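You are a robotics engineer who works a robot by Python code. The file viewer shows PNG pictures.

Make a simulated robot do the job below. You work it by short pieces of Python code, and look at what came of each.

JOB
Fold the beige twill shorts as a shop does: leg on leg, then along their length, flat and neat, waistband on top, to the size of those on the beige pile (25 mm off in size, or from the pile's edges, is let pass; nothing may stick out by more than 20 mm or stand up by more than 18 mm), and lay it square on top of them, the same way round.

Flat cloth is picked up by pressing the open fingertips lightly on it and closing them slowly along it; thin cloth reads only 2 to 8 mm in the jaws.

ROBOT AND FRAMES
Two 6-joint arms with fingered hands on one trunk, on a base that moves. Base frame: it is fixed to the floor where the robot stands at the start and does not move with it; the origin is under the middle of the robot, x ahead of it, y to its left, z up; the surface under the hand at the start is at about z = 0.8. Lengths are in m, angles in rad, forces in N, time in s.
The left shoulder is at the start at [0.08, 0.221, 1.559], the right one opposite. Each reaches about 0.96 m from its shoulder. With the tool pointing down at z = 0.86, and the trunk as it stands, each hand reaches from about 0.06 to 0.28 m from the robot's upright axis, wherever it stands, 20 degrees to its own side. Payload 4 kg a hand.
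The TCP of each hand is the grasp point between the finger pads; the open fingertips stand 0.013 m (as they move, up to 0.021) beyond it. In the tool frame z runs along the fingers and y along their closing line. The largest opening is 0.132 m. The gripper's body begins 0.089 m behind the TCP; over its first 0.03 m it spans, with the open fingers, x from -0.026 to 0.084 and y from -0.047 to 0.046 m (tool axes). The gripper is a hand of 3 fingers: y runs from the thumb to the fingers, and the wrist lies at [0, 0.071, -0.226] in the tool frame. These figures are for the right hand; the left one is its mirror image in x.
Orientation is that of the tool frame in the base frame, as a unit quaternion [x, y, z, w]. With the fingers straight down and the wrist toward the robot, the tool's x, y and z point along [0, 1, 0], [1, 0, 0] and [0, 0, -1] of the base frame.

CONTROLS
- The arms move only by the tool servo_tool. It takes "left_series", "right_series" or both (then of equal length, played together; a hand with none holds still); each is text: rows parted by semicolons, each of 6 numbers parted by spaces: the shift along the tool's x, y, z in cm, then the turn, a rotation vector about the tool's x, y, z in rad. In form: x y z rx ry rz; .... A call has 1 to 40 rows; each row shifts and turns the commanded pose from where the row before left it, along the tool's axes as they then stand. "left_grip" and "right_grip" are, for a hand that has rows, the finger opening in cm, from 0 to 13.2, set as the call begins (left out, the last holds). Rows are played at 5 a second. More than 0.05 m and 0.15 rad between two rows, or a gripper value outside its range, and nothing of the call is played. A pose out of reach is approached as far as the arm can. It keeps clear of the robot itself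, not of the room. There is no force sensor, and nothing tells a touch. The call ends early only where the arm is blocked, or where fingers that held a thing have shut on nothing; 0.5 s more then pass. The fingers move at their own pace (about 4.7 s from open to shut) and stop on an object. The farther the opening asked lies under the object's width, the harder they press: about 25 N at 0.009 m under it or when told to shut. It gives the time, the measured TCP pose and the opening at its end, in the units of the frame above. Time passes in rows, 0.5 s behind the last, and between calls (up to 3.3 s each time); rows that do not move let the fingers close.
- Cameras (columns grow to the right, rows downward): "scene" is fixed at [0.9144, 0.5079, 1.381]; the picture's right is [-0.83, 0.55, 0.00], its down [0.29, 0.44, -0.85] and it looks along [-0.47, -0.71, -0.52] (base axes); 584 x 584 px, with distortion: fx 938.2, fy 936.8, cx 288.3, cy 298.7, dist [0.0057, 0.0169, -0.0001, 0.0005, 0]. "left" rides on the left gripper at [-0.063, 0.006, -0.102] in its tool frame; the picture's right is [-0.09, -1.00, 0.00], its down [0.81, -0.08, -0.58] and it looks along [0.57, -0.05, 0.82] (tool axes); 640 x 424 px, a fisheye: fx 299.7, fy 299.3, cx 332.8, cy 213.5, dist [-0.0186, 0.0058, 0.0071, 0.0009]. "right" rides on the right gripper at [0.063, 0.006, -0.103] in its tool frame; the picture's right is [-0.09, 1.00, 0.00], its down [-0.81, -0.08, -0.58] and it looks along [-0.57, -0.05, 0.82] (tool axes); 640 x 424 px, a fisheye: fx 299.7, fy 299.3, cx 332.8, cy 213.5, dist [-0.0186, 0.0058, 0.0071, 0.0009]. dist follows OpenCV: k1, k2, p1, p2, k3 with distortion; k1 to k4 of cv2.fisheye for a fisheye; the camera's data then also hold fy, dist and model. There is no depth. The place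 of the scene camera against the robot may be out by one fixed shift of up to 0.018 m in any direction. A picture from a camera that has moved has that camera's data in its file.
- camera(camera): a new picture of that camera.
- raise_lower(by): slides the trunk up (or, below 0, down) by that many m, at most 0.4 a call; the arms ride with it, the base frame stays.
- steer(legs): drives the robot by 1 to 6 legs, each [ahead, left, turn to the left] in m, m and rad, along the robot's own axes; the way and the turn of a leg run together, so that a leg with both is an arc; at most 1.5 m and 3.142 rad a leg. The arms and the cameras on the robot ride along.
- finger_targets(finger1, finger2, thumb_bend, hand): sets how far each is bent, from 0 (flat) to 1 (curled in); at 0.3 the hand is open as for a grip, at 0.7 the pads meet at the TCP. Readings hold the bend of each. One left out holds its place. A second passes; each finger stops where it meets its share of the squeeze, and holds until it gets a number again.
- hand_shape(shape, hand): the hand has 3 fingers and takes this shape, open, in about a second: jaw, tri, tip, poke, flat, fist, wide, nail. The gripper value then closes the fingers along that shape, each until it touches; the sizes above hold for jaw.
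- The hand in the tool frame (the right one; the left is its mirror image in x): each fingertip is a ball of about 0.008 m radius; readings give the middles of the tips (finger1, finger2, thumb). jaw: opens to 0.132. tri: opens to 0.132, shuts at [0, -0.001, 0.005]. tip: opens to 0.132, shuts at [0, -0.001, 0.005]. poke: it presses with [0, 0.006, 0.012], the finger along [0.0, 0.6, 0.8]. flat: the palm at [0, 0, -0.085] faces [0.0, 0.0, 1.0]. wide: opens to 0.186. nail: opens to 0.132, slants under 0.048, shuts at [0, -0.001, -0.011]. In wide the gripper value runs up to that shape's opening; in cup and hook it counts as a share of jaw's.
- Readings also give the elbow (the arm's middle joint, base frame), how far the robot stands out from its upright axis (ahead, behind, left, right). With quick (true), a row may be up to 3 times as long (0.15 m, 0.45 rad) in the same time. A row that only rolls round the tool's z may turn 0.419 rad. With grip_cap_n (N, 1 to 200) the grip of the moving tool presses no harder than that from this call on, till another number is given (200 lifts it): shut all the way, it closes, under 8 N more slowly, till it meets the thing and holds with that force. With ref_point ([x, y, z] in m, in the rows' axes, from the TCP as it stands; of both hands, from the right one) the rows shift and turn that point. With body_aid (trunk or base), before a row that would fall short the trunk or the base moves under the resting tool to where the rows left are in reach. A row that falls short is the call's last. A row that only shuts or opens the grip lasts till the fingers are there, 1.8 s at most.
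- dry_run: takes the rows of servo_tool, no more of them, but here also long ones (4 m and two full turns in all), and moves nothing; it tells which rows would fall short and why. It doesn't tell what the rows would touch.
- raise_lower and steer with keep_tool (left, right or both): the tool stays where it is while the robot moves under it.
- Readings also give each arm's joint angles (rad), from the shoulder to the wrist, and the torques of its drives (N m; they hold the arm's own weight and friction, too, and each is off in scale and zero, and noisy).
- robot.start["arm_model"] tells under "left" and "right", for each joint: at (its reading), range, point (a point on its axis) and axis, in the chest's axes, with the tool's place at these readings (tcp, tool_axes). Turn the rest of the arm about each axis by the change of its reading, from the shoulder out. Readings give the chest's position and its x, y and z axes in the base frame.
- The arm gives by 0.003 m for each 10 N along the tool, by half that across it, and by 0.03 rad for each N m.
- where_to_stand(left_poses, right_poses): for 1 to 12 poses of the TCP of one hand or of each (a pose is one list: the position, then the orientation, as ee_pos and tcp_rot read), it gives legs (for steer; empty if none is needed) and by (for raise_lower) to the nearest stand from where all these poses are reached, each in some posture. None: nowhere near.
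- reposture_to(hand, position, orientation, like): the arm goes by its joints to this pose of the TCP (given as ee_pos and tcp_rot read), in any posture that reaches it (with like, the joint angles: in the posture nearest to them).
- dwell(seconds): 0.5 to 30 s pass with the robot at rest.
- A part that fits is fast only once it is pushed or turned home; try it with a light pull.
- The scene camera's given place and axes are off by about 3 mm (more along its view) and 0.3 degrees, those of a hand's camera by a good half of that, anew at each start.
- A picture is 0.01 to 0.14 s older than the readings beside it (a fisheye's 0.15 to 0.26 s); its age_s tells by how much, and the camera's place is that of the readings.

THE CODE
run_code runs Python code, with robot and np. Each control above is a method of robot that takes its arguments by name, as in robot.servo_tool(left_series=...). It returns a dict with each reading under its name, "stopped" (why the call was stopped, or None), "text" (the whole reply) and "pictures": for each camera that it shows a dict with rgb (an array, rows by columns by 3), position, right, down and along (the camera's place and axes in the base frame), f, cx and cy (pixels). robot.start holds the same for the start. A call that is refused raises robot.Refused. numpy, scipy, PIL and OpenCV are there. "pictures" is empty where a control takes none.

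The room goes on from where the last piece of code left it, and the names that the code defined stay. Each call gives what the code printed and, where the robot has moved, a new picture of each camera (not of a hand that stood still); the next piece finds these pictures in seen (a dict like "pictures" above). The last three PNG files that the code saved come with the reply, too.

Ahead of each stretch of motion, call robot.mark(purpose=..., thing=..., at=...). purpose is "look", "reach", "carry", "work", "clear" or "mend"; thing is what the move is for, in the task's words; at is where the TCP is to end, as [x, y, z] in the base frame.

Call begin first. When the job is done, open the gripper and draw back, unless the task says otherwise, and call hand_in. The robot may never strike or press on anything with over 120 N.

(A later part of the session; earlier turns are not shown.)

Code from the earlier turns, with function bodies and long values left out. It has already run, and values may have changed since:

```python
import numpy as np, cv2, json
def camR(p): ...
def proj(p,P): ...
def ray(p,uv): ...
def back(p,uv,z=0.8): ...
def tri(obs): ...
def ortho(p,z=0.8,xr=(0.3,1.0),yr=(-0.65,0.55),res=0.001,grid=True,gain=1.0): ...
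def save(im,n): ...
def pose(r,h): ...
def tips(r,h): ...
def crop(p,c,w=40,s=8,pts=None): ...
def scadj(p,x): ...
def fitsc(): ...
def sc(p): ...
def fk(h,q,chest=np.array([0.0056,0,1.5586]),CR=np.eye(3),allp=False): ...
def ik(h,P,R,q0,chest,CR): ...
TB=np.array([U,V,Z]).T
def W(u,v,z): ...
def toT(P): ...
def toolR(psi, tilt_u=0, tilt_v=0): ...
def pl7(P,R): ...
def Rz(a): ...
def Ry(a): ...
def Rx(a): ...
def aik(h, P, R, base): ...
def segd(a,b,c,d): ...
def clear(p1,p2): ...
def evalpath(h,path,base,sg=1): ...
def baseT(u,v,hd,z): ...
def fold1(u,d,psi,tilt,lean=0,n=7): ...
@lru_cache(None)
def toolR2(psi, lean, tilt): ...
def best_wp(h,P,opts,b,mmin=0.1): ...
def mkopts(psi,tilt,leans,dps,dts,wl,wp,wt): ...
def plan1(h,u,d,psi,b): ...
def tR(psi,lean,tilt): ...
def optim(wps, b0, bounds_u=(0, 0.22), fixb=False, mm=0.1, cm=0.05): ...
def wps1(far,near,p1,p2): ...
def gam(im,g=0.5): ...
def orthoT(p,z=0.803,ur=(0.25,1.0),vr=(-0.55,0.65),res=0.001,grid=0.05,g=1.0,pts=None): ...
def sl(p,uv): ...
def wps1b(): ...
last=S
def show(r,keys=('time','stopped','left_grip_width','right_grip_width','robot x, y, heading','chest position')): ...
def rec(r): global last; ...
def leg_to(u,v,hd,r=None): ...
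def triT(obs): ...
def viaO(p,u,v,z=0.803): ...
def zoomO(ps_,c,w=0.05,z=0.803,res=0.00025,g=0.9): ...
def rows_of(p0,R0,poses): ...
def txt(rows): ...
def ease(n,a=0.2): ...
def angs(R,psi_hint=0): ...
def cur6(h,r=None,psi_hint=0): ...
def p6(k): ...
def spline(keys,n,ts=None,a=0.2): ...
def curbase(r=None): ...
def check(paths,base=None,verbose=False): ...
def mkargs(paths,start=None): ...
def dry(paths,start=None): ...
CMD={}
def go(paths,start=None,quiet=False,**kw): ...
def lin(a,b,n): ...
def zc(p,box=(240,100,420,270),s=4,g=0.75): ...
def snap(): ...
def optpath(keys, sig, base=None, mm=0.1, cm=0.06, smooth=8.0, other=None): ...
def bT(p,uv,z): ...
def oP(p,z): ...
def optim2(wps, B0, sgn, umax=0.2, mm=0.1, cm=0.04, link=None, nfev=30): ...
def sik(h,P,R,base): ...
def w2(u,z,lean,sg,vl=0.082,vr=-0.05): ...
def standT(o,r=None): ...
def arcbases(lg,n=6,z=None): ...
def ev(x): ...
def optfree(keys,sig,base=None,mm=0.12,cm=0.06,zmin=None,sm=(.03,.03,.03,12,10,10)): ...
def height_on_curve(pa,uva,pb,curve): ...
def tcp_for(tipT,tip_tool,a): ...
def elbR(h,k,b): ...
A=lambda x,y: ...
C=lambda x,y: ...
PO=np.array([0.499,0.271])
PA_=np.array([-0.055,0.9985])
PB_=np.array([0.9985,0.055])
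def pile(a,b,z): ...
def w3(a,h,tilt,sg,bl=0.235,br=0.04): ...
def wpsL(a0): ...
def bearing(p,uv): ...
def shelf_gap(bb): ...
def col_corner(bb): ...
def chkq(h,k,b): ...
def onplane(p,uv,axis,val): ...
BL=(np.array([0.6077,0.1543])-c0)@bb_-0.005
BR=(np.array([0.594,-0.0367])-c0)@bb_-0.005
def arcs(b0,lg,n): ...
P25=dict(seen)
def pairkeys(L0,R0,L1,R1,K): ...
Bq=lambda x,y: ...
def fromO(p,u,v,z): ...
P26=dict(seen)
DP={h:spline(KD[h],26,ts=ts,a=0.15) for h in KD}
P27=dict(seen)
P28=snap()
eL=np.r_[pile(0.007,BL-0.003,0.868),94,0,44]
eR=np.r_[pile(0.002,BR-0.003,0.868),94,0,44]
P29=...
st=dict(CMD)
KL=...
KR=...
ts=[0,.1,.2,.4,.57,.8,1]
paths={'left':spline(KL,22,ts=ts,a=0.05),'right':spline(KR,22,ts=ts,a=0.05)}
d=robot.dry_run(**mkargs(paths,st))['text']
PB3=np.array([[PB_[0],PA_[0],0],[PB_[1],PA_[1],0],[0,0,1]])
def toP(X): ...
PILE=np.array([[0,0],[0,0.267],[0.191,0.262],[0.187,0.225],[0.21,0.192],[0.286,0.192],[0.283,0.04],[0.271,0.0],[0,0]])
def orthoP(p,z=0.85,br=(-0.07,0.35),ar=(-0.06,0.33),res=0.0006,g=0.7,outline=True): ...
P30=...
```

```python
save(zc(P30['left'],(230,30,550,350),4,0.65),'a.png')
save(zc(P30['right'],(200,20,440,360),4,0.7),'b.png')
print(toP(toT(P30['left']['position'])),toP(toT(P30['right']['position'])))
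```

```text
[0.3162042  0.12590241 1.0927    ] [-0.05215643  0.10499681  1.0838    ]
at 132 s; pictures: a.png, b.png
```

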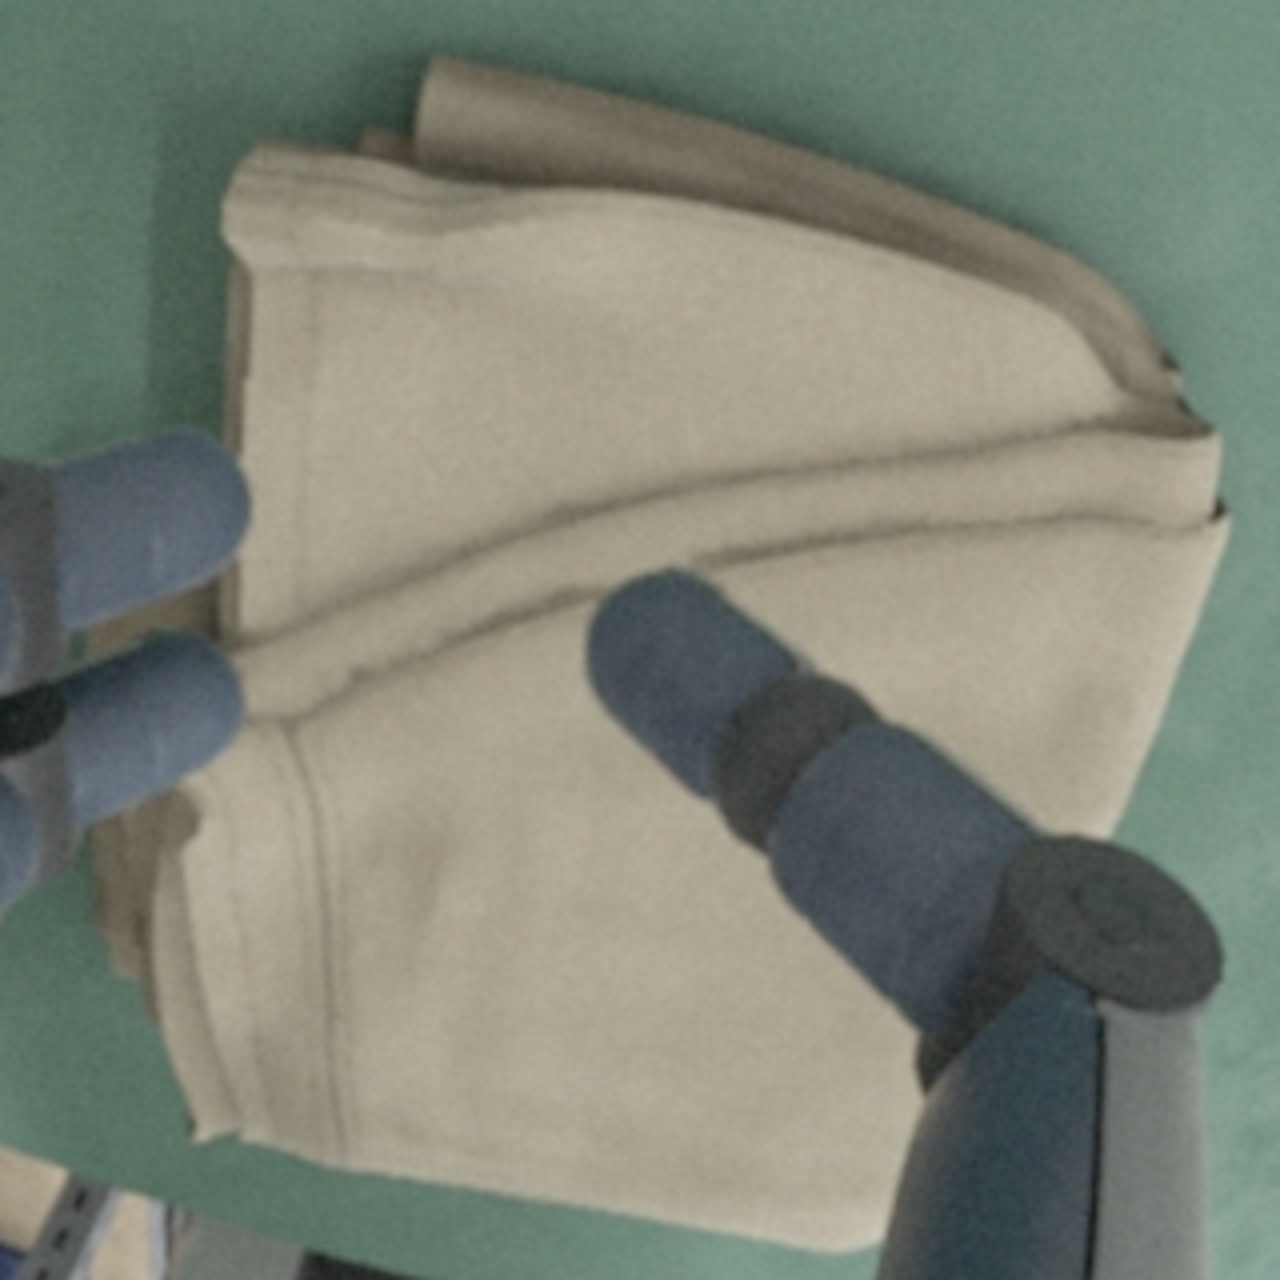

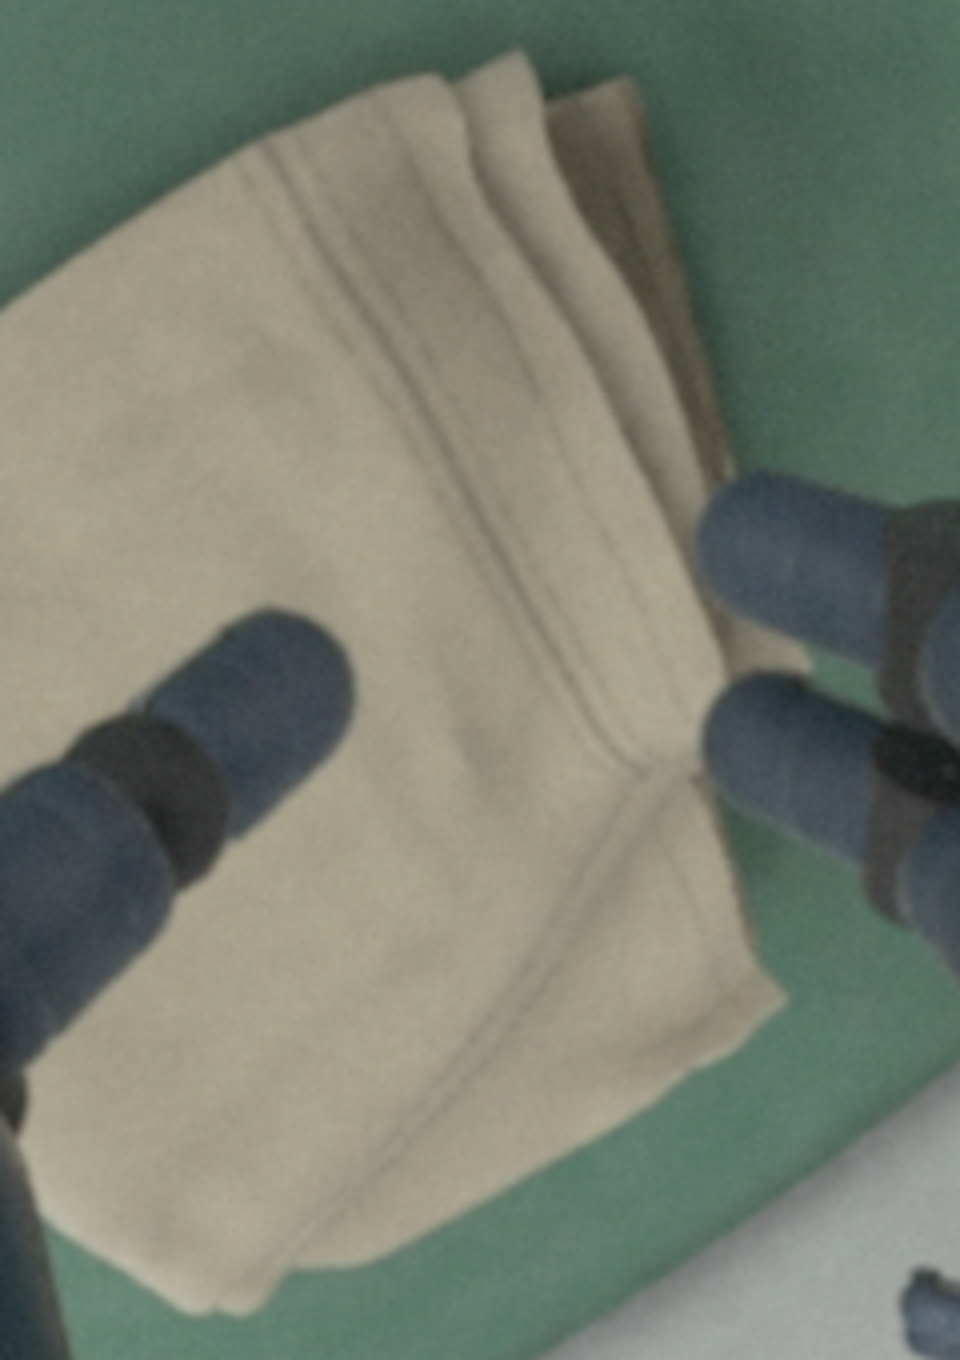

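```python
def triP(obs):
    X,e=tri(obs);return toP(toT(X)).round(4),np.round(e,4)
l,r_,s_=P30['left'],P30['right'],sc(P30['scene'])
A=lambda x,y:(l,(230+x/4-.375,30+y/4-.375));B=lambda x,y:(r_,(200+x/4-.375,20+y/4-.375))
print('(b,a,z)')
print('inner band corner',triP([A(195,1140),B(522,52)]))
print('outer band corner',triP([A(243,1138),B(440,76)]))
print('band seam centre edge',triP([A(345,1168),B(265,147)]))
print('band seam side',triP([A(292,725),B(642,772)]))
print('hem pleat',triP([A(222,215),B(788,995)]))
print('fold side end outer',triP([A(1228,520),B(195,1312)]))
print('fold centre end',triP([(r_,(83,201)),(s_,(349,467))]),triP([(r_,(83,201)),A(850,1250)]))
print('low band corner at z .855',toP(bT(*B(812,660),0.855)),'at .865',toP(bT(*B(812,660),0.865)))
print('pile near waist',toP(bT(*B(630,78),0.835)))
```

```text
(b,a,z)
inner band corner (array([-0.0233,  0.2158,  0.8649]), array([0.0016, 0.0016]))
outer band corner (array([-0.0239,  0.2006,  0.8581]), array([0.0016, 0.0016]))
band seam centre edge (array([-0.0249,  0.1633,  0.8584]), array([0.0007, 0.0007]))
band seam side (array([0.1547, 0.1878, 0.8635]), array([0.0007, 0.0007]))
hem pleat (array([0.2738, 0.2092, 0.8671]), array([0.0011, 0.0011]))
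fold side end outer (array([ 0.2536, -0.0104,  0.8565]), array([0.0013, 0.0013]))
fold centre end (array([-0.0069, -0.019 ,  0.8569]), array([0.0025, 0.0025])) (array([-0.0099, -0.0121,  0.8634]), array([0.0011, 0.0011]))
low band corner at z .855 [0.1633587  0.25290175 0.855     ] at .865 [0.15388735 0.24641275 0.865     ]
pile near waist [-0.00412655  0.2578207   0.835     ]
at 132 s; pictures: none, as the robot has not moved
```

```python
for nm,X in(('hem',(0.7743,0.4788,0.8328)),('near waist',(0.4818,0.5373,0.8339)),('far waist',(0.6749,0.5433,0.8358))):
    print(nm,'left px*4',((proj(l,W(*X))-[230,30])*4+1.5).round(0),'right',((proj(r_,W(*X))-[200,20])*4+1.5).round(0))
l27=P27['left'];D=lambda x,y:(l27,(220+x/3-.33,10+y/3-.33))
print('lower piece hem corner',triP([D(517,47),A(432,60)]),triP([D(517,47),(P26['left'],(429,66))]))
save(np.hstack([orthoP(p,z=0.833,br=(0.16,0.34),ar=(-0.03,0.28),res=0.0005) for p in(P27['left'],P30['left'])]),'a.png')
save(np.hstack([orthoP(p,z=0.835,br=(-0.06,0.12),ar=(0.1,0.3),res=0.0005) for p in(P25['right'],P26['right'],P30['right'])]),'b.png')
```

```text
hem left px*4 [349. 147.] right [695. 988.]
near waist left px*4 [  84. 1001.] right [659.  73.]
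far waist left px*4 [ 56. 497.] right [810. 687.]
lower piece hem corner (array([0.3075, 0.1786, 0.8221]), array([0.0001, 0.0001])) (array([0.3063, 0.1782, 0.8246]), array([0.001, 0.001]))
at 132 s; pictures: a.png, b.png
```

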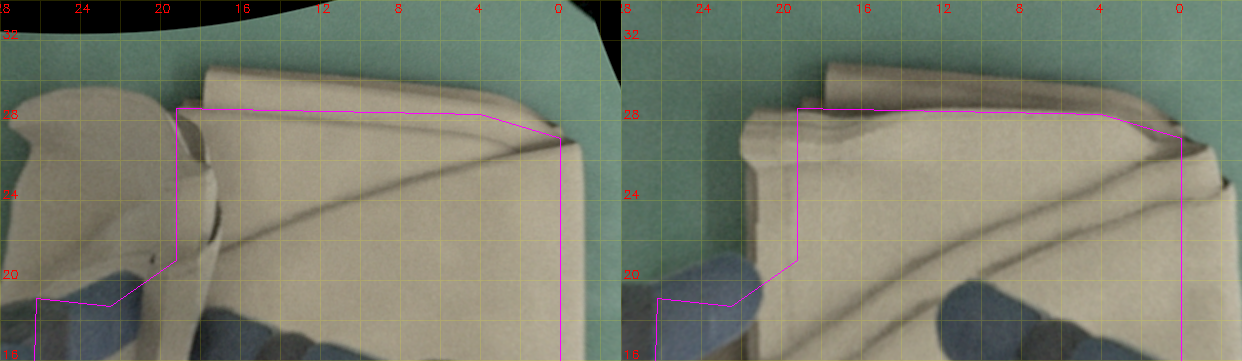

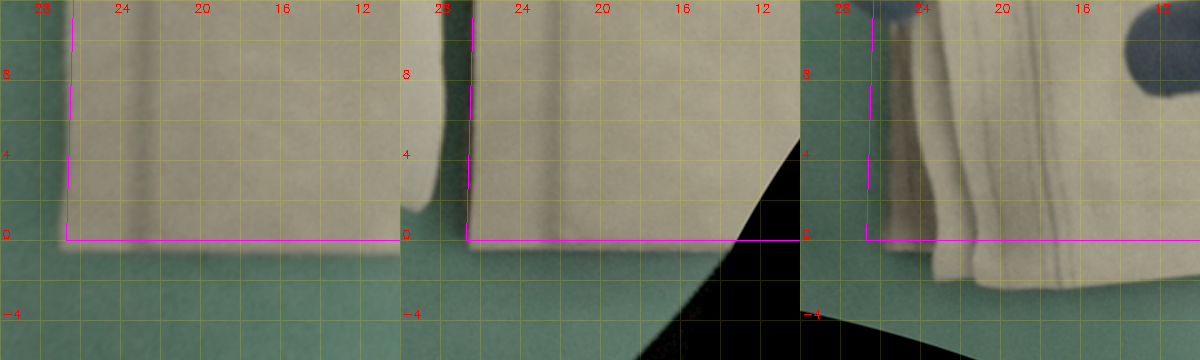

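```python
for p in((88,625),(90,850),(100,925),(115,972)): print(p,toP(bT(*A(*p),0.835)).round(3))
save(np.hstack([orthoP(p,z=0.833,br=(-0.05,0.31),ar=(-0.05,0.08),res=0.0005) for p in(P26['left'],P27['left'],P28['left'],P29['left'],P30['left'])]),'a.png')
save(np.hstack([zc(P28['right'],(130,70,290,250),4,0.6),zc(P29['right'],(210,50,370,230),4,0.6)]),'b.png')
print([toP(toT(p['position'])).round(3) for p in(P26['left'],P27['left'],P28['left'],P29['left'],P28['right'],P29['right'])])
```

```text
(88, 625) [0.153 0.254 0.835]
(90, 850) [0.072 0.258 0.835]
(100, 925) [0.04  0.257 0.835]
(115, 972) [0.019 0.253 0.835]
[array([0.276, 0.299, 1.204]), array([0.287, 0.127, 1.06 ]), array([ 0.287, -0.014,  0.956]), array([ 0.284, -0.06 ,  0.949]), array([-0.031, -0.009,  0.956]), array([-0.034, -0.064,  0.944])]
at 132 s; pictures: a.png, b.png
```

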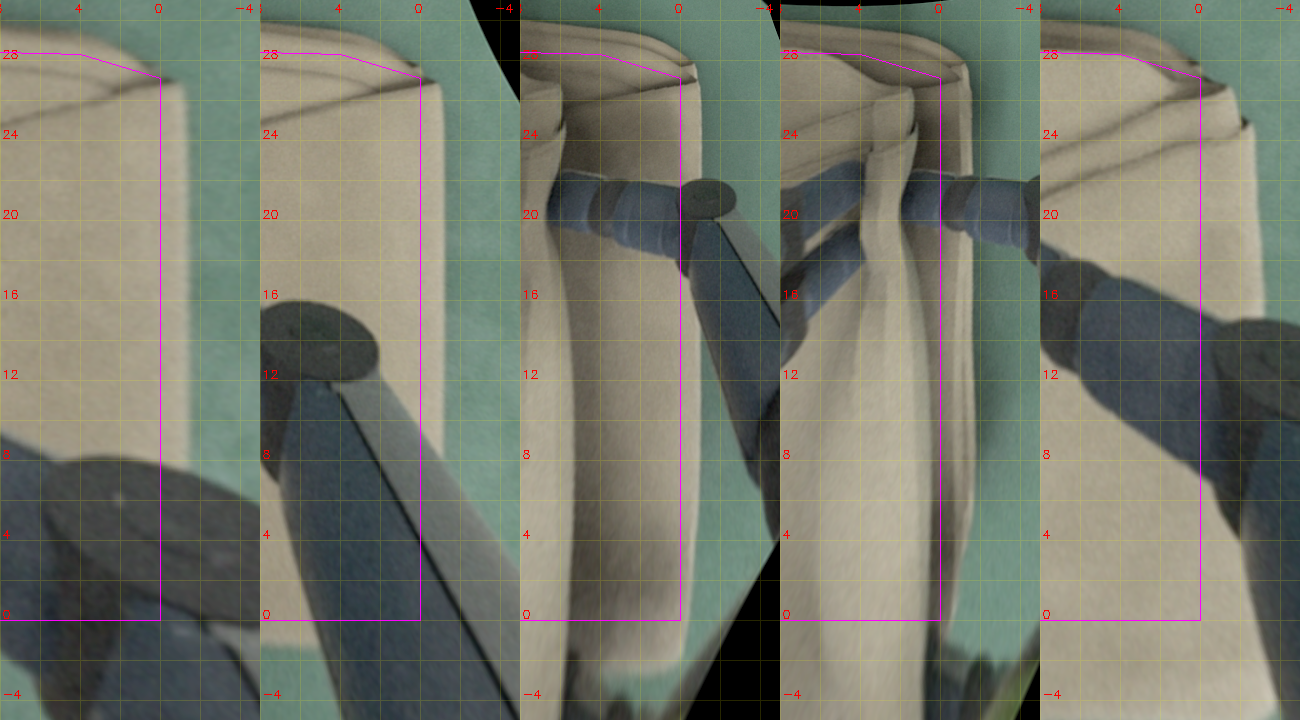

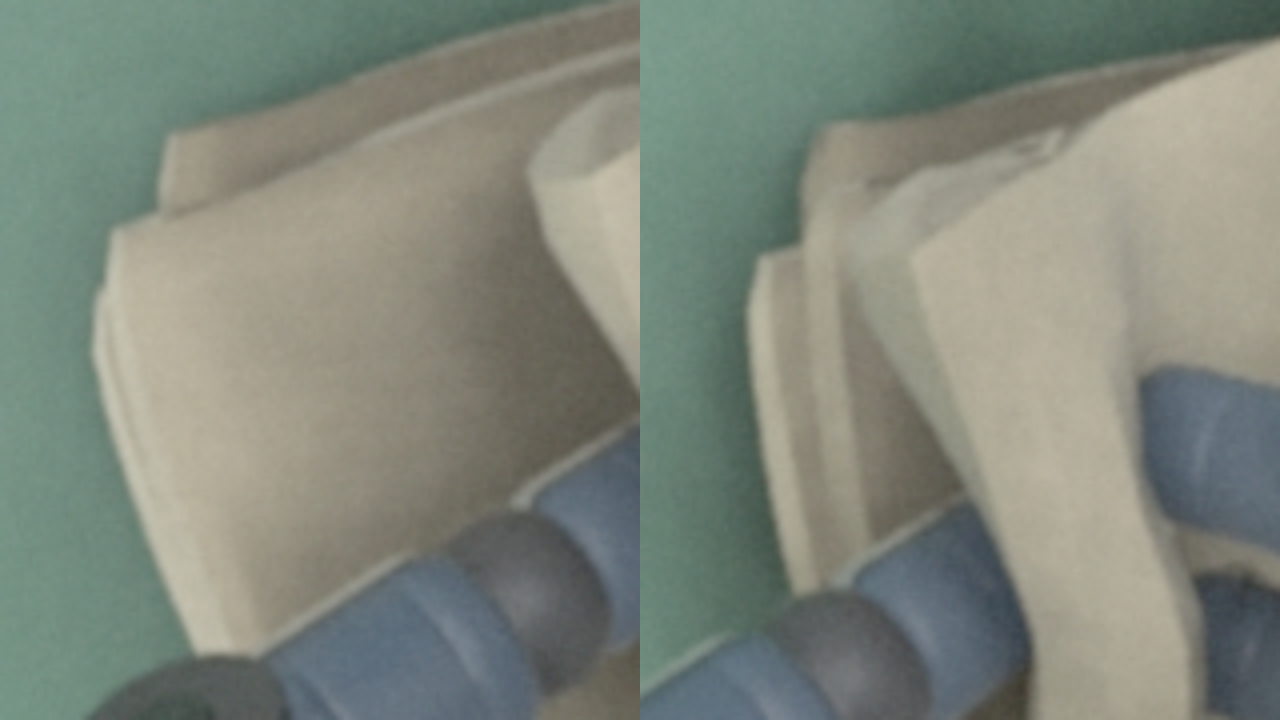

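```python
L0,R0_=cur6('left',psi_hint=90),cur6('right',psi_hint=90)
KL=np.array([L0,np.r_[pile(0.14,0.26,0.95),93,0,5],np.r_[pile(0.14,0.262,0.91),93,0,0],np.r_[pile(0.14,0.262,0.885),93,0,0],np.r_[pile(0.14,0.262,0.868),93,0,0]])
KR=np.array([R0_,np.r_[pile(0.16,0.0,0.95),45,20,14],np.r_[pile(0.18,-0.018,0.905),10,29,2],np.r_[pile(0.182,-0.02,0.868),3,34,0],np.r_[pile(0.182,-0.008,0.856),3,48,0]])
ts=[0,.28,.58,.78,1]
paths={'left':spline(KL,22,ts=ts,a=0.1),'right':spline(KR,22,ts=ts,a=0.1)}
check(paths);print(robot.dry_run(**mkargs(paths))['text'][:400])
for k in(KR[2],KR[3],KR[4],np.r_[pile(0.22,0.012,0.866),-2,48,0]): print(chkq('right',k,curbase()),round(clear(sik('right',*p6(k),curbase())[2],sik('left',*p6(KL[-1]),curbase())[2]),3))
```

```text
margins {'left': (0.483, 0, 5), 'right': (0.042, 3, 5)} clear 0.014 max dq {'left': np.float64(0.03), 'right': np.float64(0.18)}
every row is in reach
left fingertips at the last pose, as now bent (base frame): [[0.872, 0.16, 0.863], [0.849, 0.167, 0.863], [0.846, 0.114, 0.864]]
right fingertips at the last pose, as now bent (base frame): [[0.632, 0.263, 0.87], [0.624, 0.241, 0.872], [0.594, 0.262, 0.834]]
([-1.46, -0.12, 0.0, 1.62, 0.15, -1.63, 1.09], 0.37, 5, [0.079, -0.227, 1.198]) 0.014
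([-1.52, -0.11, 0.0, 1.48, 0.1, -1.43, 1.24], 0.34, 0, [0.08, -0.221, 1.198]) 0.04
([-1.65, -0.09, 0.0, 1.36, -0.15, -1.28, 1.43], 0.22, 0, [0.08, -0.216, 1.198]) 0.076
([-1.61, -0.01, 0.0, 1.3, -0.14, -1.24, 1.45], 0.26, 0, [0.079, -0.184, 1.2]) 0.044
at 132 s; pictures: scene
```

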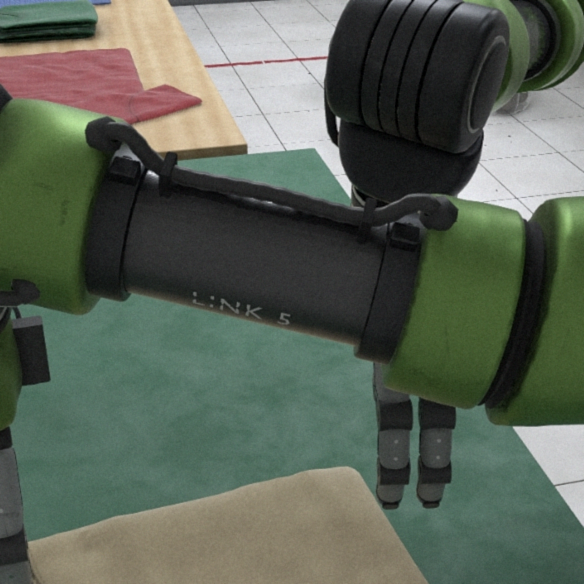

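```python
robot.mark(purpose='reach',thing='waistband corner of the folded shorts, to square it with the pile',at=W(*pile(0.182,-0.008,0.856)).round(3).tolist())
AP=paths
go({h:AP[h][:17] for h in AP},left_grip=6.0,right_grip=4.6)
P31=snap()
save(zc(P31['right'],(150,20,500,330),3,0.6),'a.png');save(zc(P31['left'],(150,20,560,360),3,0.6),'b.png')
print(toP(toT(tips(last,'right'))).round(3),toP(toT(tips(last,'left'))).round(3))
```

```text
left err [-0.0003  0.0007  0.      0.4045  0.0938 -0.4488]
right err [ 0.0004  0.0001  0.0004  0.3927 -0.1204  0.1697]
{'time': 135.9, 'stopped': None, 'left_grip_width': 0.0601, 'right_grip_width': 0.0449, 'robot x, y, heading': [0.3958, 0.2516, -0.576], 'chest position': [0.3965, 0.2529, 1.5746]}
  left T [0.7526 0.4259 0.8833] y [-0.06  1.   -0.01] z [ 0.   -0.01 -1.  ] q [ 0.01 -0.07  0.    1.49  0.71 -1.28  1.68] tq [-0.48, 7.69, -1.58, 5.12, 0.63, -0.07, 0.3]
     tipsT [[0.7628, 0.4642, 0.8781], [0.7382, 0.4634, 0.8777], [0.7548, 0.387, 0.8798]] bend [0.52, 0.52, 0.52]
  right T [0.4696 0.4518 0.8669] y [0.82 0.06 0.57] z [ 0.57  0.   -0.82] q [-1.53 -0.1   0.    1.48  0.08 -1.43  1.24] tq [2.45, 4.63, -0.56, 4.36, -0.22, 0.26, 0.08]
     tipsT [[0.4976, 0.4656, 0.8794], [0.4986, 0.4421, 0.8798], [0.4453, 0.4502, 0.8452]] bend [0.56, 0.56, 0.56]
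[[ 0.009  0.194  0.879]
 [ 0.009  0.171  0.88 ]
 [-0.044  0.182  0.845]] [[0.274 0.178 0.878]
 [0.249 0.179 0.878]
 [0.262 0.102 0.88 ]]
at 136 s; pictures: scene, right, left, a.png, b.png
```

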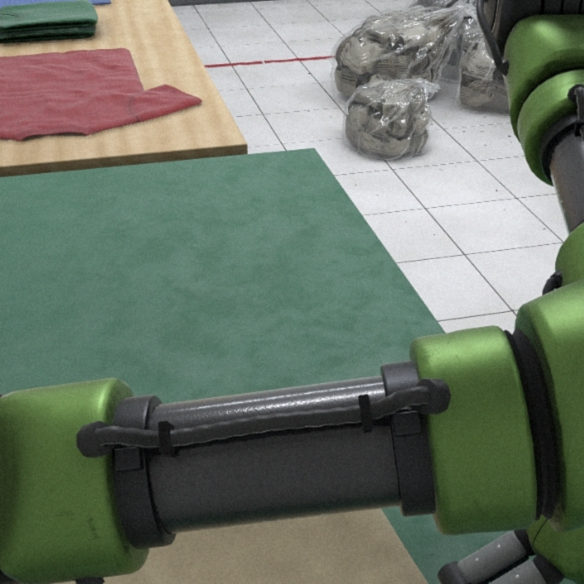

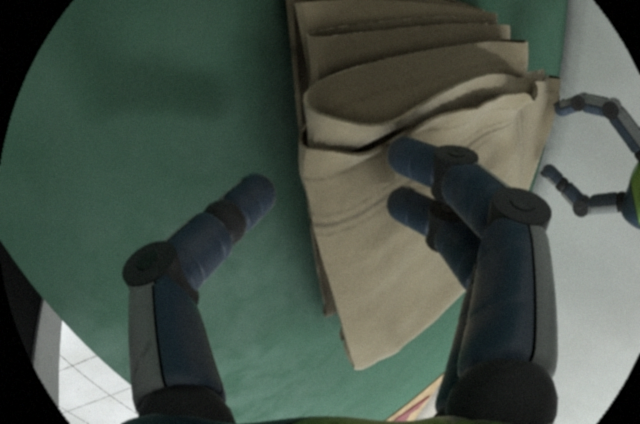

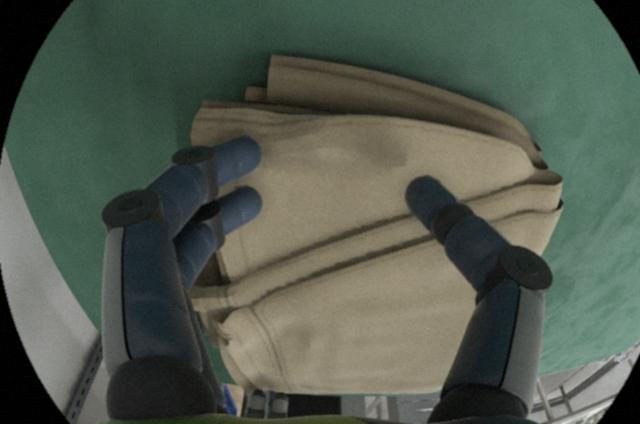

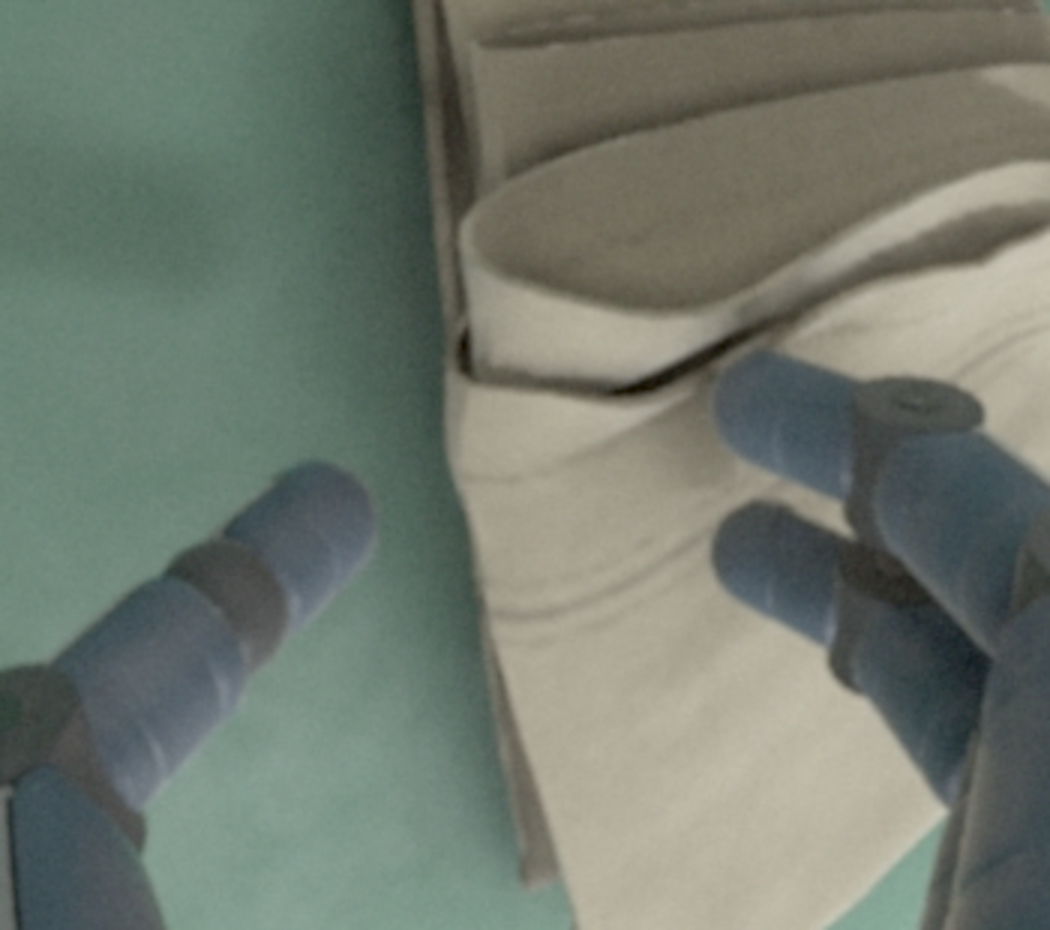

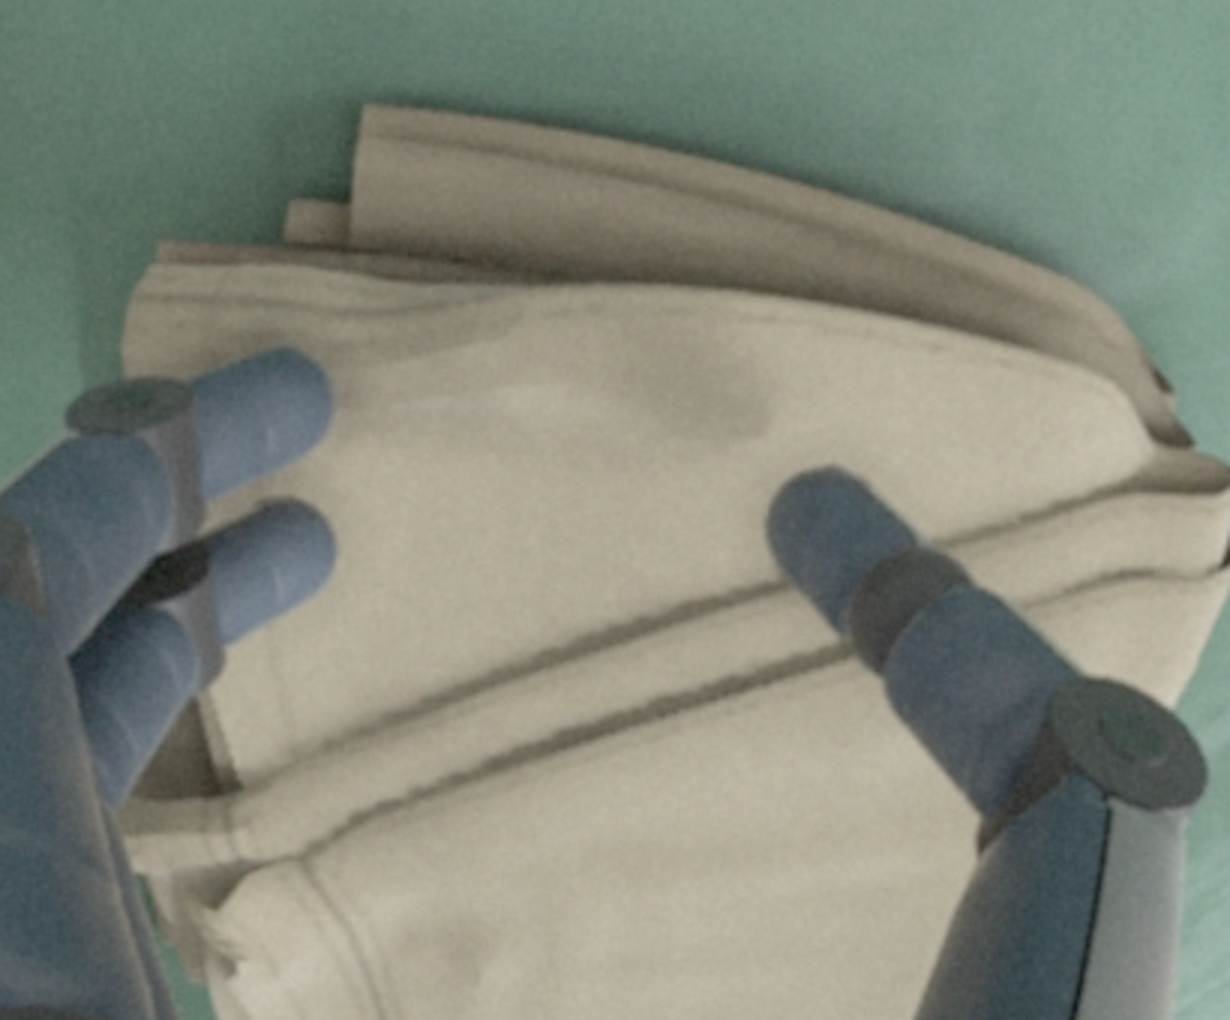

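```python
print(CMD)
for h in AP: print(h, np.round(np.array(AP[h][16:]),4))
P32=snap()
save(P32['left']['rgb'],'a.png'); save(P32['right']['rgb'],'b.png'); save(P32['scene']['rgb'],'c.png')
```

```text
{'left': array([ 0.752907  ,  0.4252    ,  0.88326552, 93.        ,  0.        ,  0.        ]), 'right': array([ 0.46913134,  0.45171052,  0.8664579 ,  3.        , 34.70560788,  0.        ])}
left [[ 0.7529  0.4252  0.8833 93.      0.      0.    ]
 [ 0.7529  0.4252  0.8788 93.      0.      0.    ]
 [ 0.7529  0.4252  0.8747 93.      0.      0.    ]
 [ 0.7529  0.4252  0.8712 93.      0.      0.    ]
 [ 0.7529  0.4252  0.8689 93.      0.      0.    ]
 [ 0.7529  0.4252  0.868  93.      0.      0.    ]]
right [[ 0.4691  0.4517  0.8665  3.     34.7056  0.    ]
 [ 0.4705  0.4519  0.8625  3.     37.1234  0.    ]
 [ 0.473   0.4521  0.8592  3.     40.1818  0.    ]
 [ 0.4765  0.4522  0.8569  3.     43.7319  0.    ]
 [ 0.4795  0.4523  0.8561  3.     46.596   0.    ]
 [ 0.481   0.4523  0.856   3.     48.      0.    ]]
at 136 s; pictures: a.png, b.png, c.png
```

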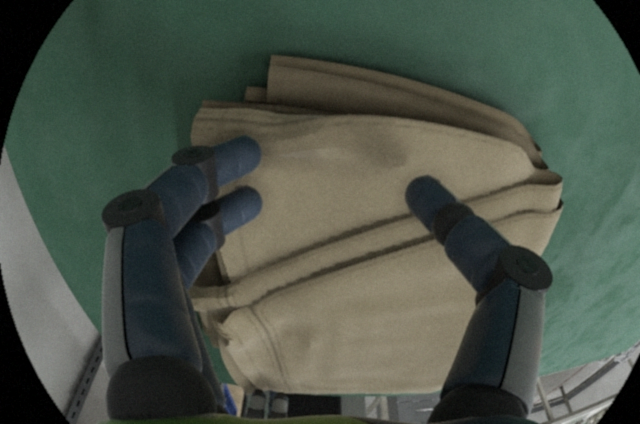

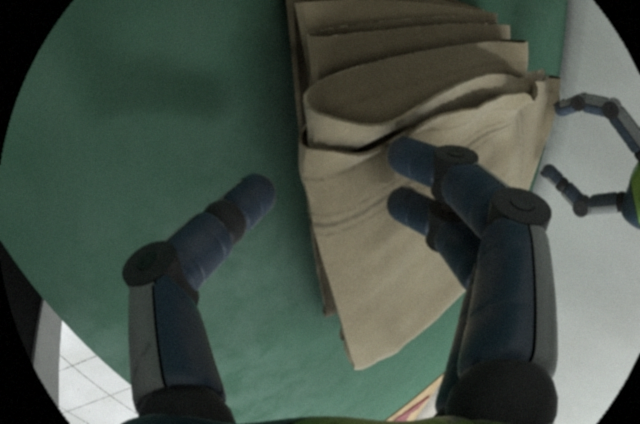

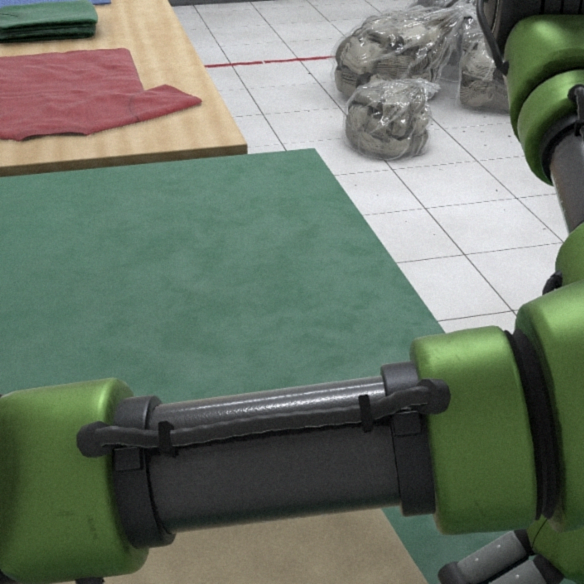

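```python
save(orthoP(P30['left'],z=0.858),'a.png'); save(orthoP(P30['right'],z=0.858),'b.png'); save(zc(P32['right'],(230,0,590,380),3,0.6),'c.png')
show(last)
print(PILE)
for h in ('left','right'): print(h,[toP(toT(t)).round(4) for t in tips(last,h)])
```

```text
{'time': 135.9, 'stopped': None, 'left_grip_width': 0.0601, 'right_grip_width': 0.0449, 'robot x, y, heading': [0.3958, 0.2516, -0.576], 'chest position': [0.3965, 0.2529, 1.5746]}
  left T [0.7526 0.4259 0.8833] y [-0.06  1.   -0.01] z [ 0.   -0.01 -1.  ] q [ 0.01 -0.07  0.    1.49  0.71 -1.28  1.68] tq [-0.48, 7.69, -1.58, 5.12, 0.63, -0.07, 0.3]
     tipsT [[0.7628, 0.4642, 0.8781], [0.7382, 0.4634, 0.8777], [0.7548, 0.387, 0.8798]] bend [0.52, 0.52, 0.52]
  right T [0.4696 0.4518 0.8669] y [0.82 0.06 0.57] z [ 0.57  0.   -0.82] q [-1.53 -0.1   0.    1.48  0.08 -1.43  1.24] tq [2.45, 4.63, -0.56, 4.36, -0.22, 0.26, 0.08]
     tipsT [[0.4976, 0.4656, 0.8794], [0.4986, 0.4421, 0.8798], [0.4453, 0.4502, 0.8452]] bend [0.56, 0.56, 0.56]
[[0.    0.   ]
 [0.    0.267]
 [0.191 0.262]
 [0.187 0.225]
 [0.21  0.192]
 [0.286 0.192]
 [0.283 0.04 ]
 [0.271 0.   ]
 [0.    0.   ]]
left [array([0.274 , 0.1784, 0.8781]), array([0.2494, 0.179 , 0.8777]), array([0.2618, 0.1018, 0.8798])]
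right [array([0.0093, 0.1944, 0.8794]), array([0.009 , 0.1709, 0.8798]), array([-0.0437,  0.1819,  0.8452])]
at 136 s; pictures: a.png, b.png, c.png
```

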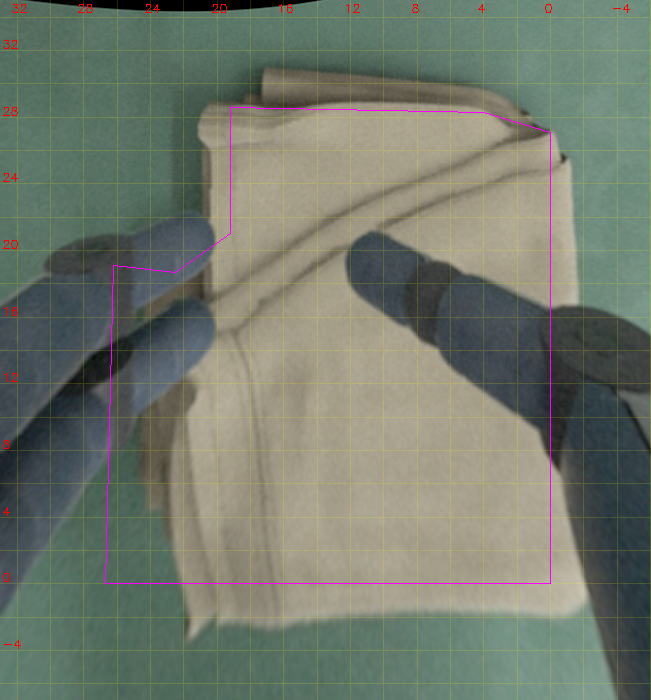

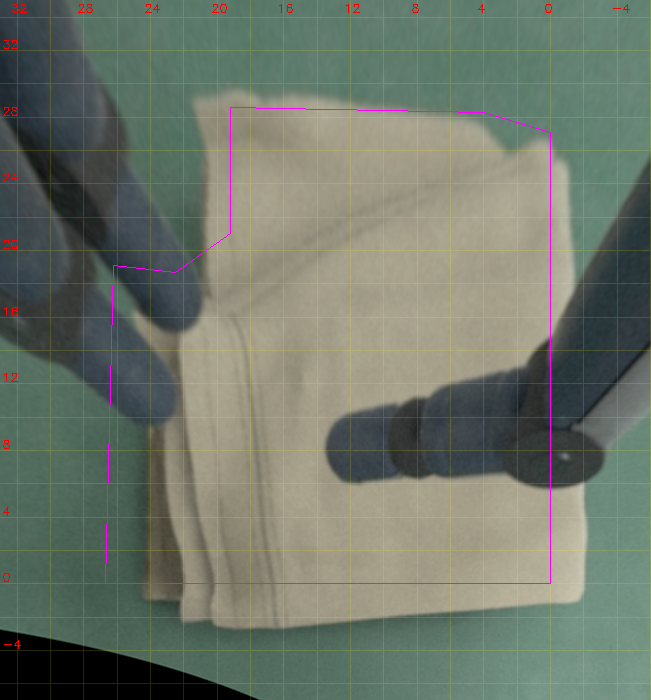

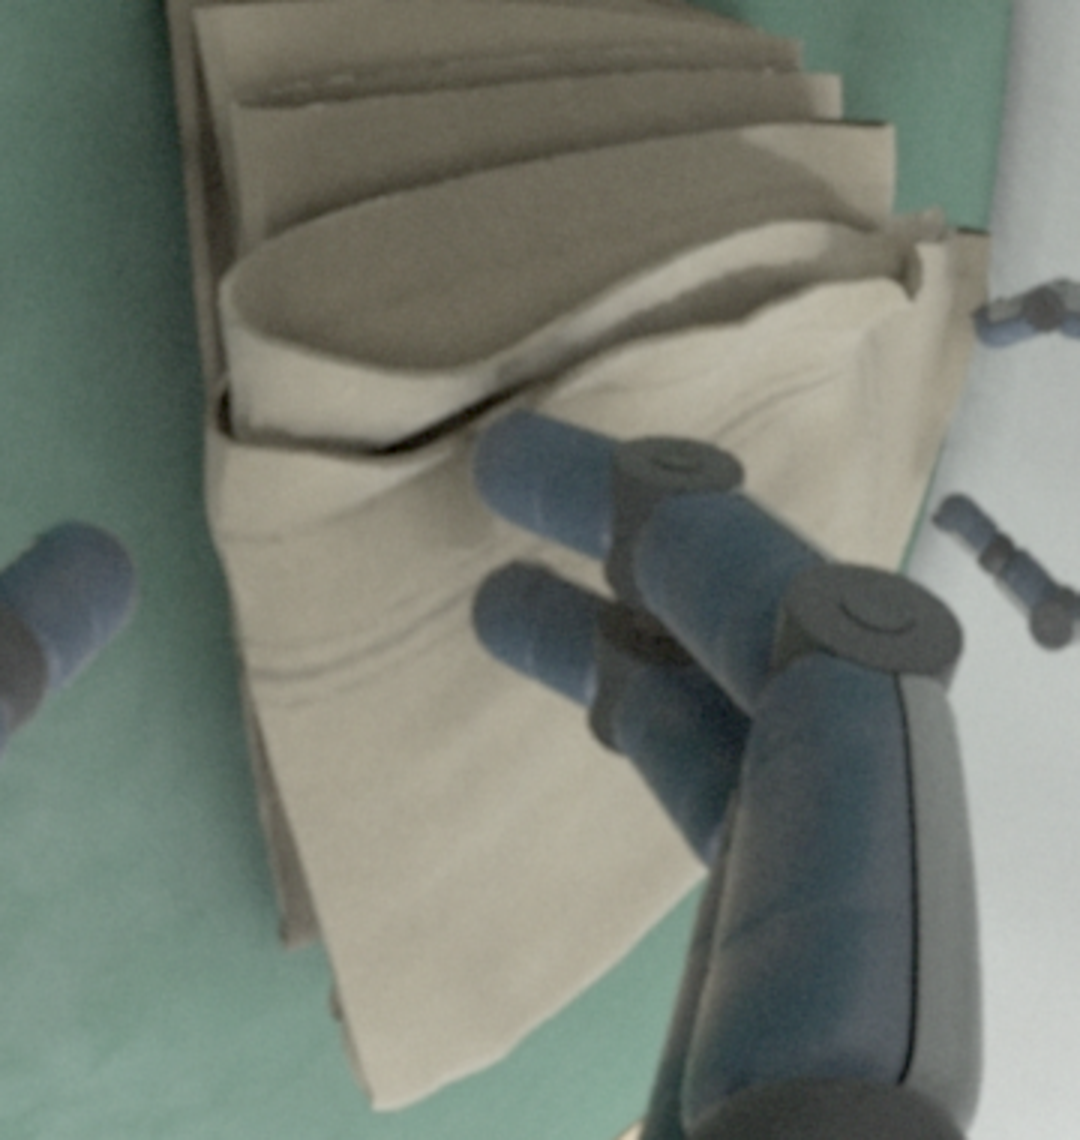

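```python
rest={h:np.array(AP[h][17:]) for h in AP}
check(rest)
r=go(rest,start=dict(CMD))
for h in ('left','right'): print(h,[toP(toT(t)).round(4) for t in tips(last,h)])
P33=snap()
save(zc(P33['right'],(200,0,600,400),2,0.6),'a.png');save(zc(P33['left'],(150,20,600,420),2,0.6),'b.png')
```

```text
margins {'left': (0.738, 4, 8), 'right': (0.221, 4, 0)} clear 0.048 max dq {'left': np.float64(0.02), 'right': np.float64(0.06)}
left err [-0.      0.0007  0.0005  0.4045  0.0938 -0.4488]
right err [0.0003 0.0004 0.0004 0.2807 0.1258 0.2103]
{'time': 137.2, 'stopped': None, 'left_grip_width': 0.0601, 'right_grip_width': 0.0449, 'robot x, y, heading': [0.3958, 0.2516, -0.576], 'chest position': [0.3965, 0.2528, 1.5746]}
  left T [0.7529 0.4259 0.8685] y [-0.06  1.   -0.01] z [ 0.   -0.01 -1.  ] q [ 0.01 -0.06  0.    1.43  0.72 -1.24  1.65] tq [-1.09, 7.24, -1.22, 5.78, 0.51, -0.32, 0.12]
     tipsT [[0.763, 0.4642, 0.8633], [0.7384, 0.4634, 0.8629], [0.755, 0.387, 0.865]] bend [0.52, 0.52, 0.52]
  right T [0.4813 0.4527 0.8564] y [0.67 0.05 0.74] z [ 0.74  0.   -0.67] q [-1.65 -0.09  0.    1.36 -0.15 -1.28  1.42] tq [1.88, 5.36, -0.03, 4.44, -0.4, 0.18, 0.21]
     tipsT [[0.5057, 0.4664, 0.8751], [0.5064, 0.4429, 0.8757], [0.4628, 0.4512, 0.8296]] bend [0.56, 0.56, 0.56]
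left [array([0.2742, 0.1784, 0.8633]), array([0.2496, 0.179 , 0.8629]), array([0.262 , 0.1017, 0.865 ])]
right [array([0.0174, 0.1948, 0.8751]), array([0.0169, 0.1713, 0.8757]), array([-0.0262,  0.1819,  0.8296])]
at 137 s; pictures: scene, right, left, a.png, b.png
```

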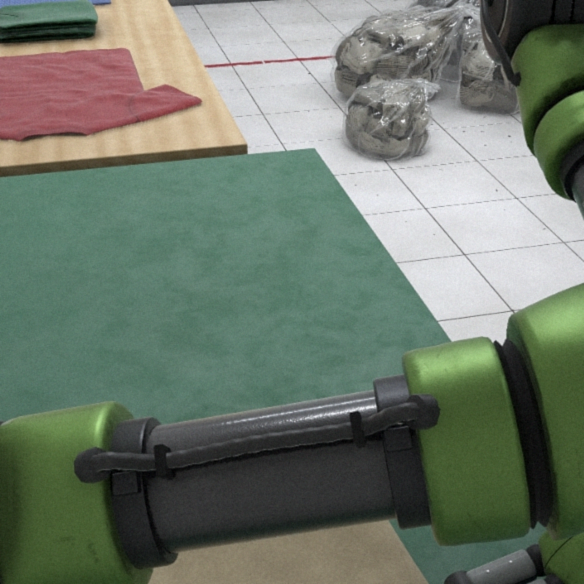

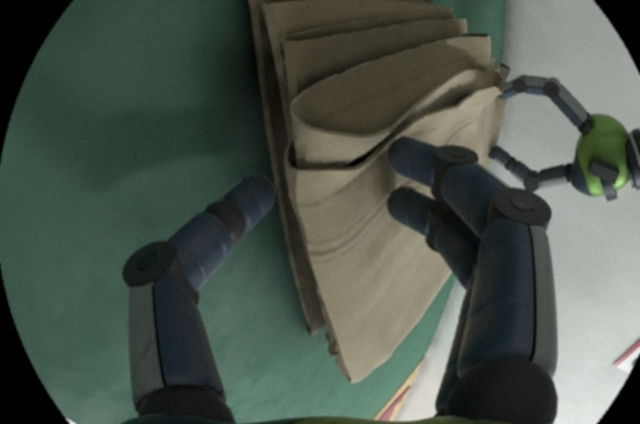

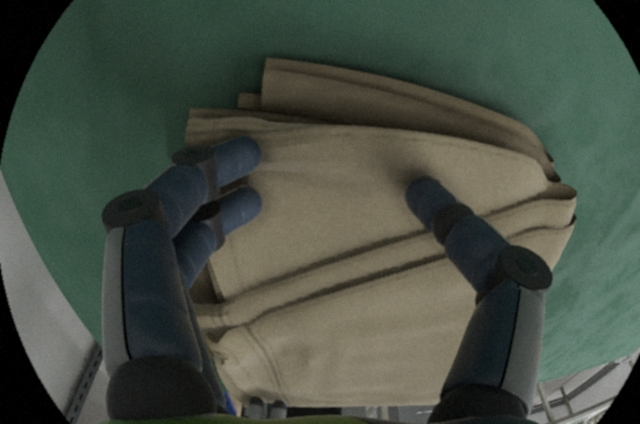

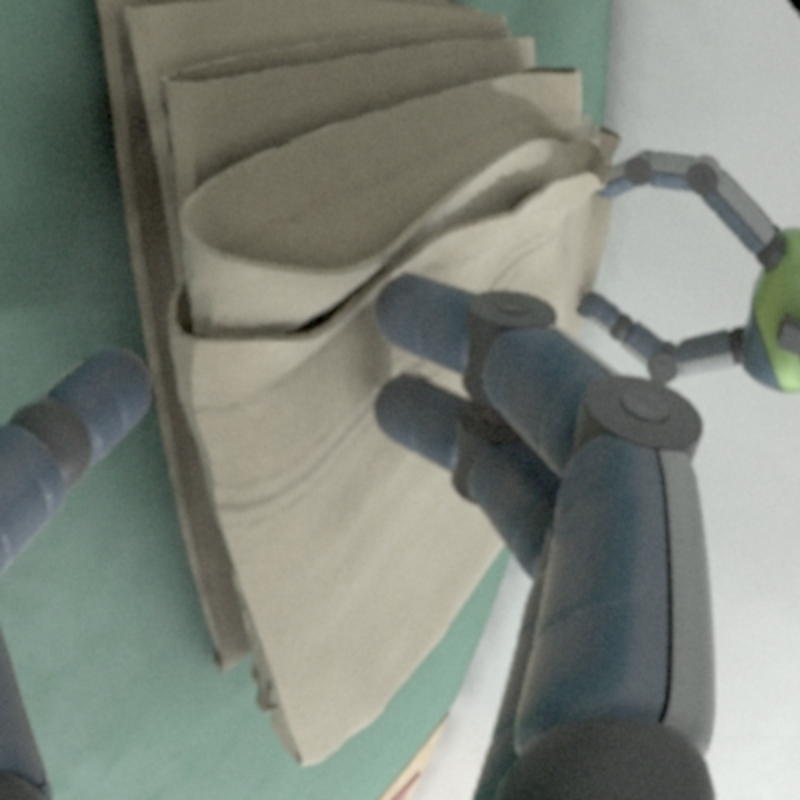

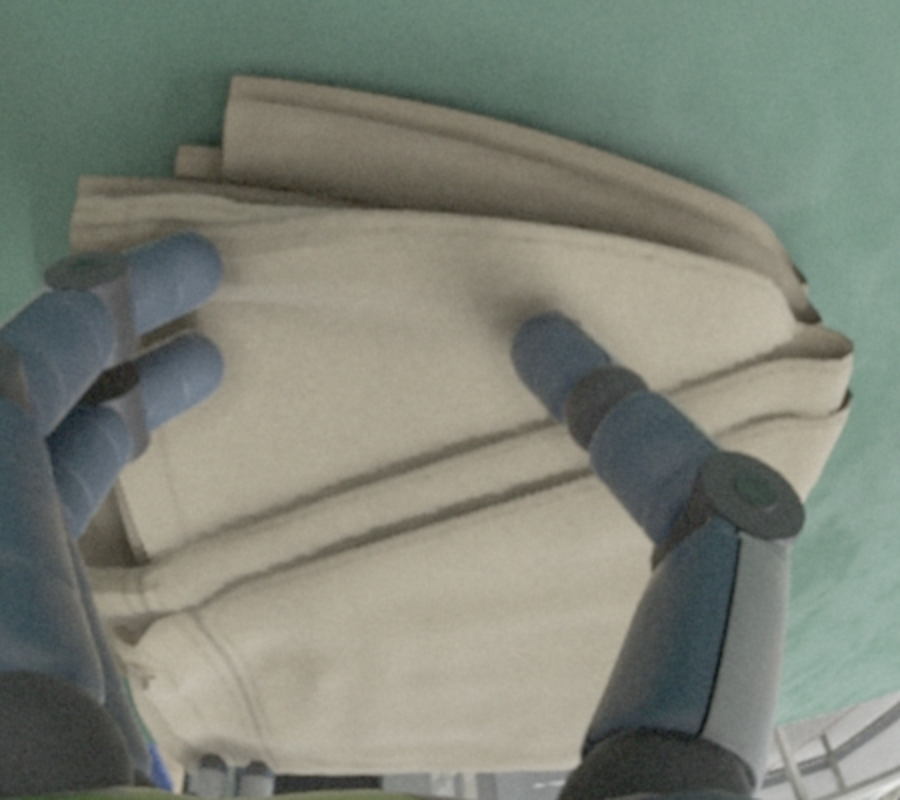

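```python
save(zc(P32['right'],(240,0,400,200),5,0.6),'a.png');save(zc(P33['right'],(220,0,380,200),5,0.6),'b.png');save(zc(P33['right'],(240,190,400,390),5,0.6),'c.png')
print(P32['right']['position'],P33['right']['position'])
print(toP(toT(np.array(P33['right']['position']))),toP(toT(np.array(P32['right']['position']))),toP(toT(np.array(P30['right']['position']))))
```

```text
[0.5655 0.3415 0.9534] [0.5597 0.345  0.9274]
[-0.07918166  0.25078136  0.9274    ] [-0.07261035  0.24913544  0.9534    ] [-0.05215643  0.10499681  1.0838    ]
at 137 s; pictures: a.png, b.png, c.png
```

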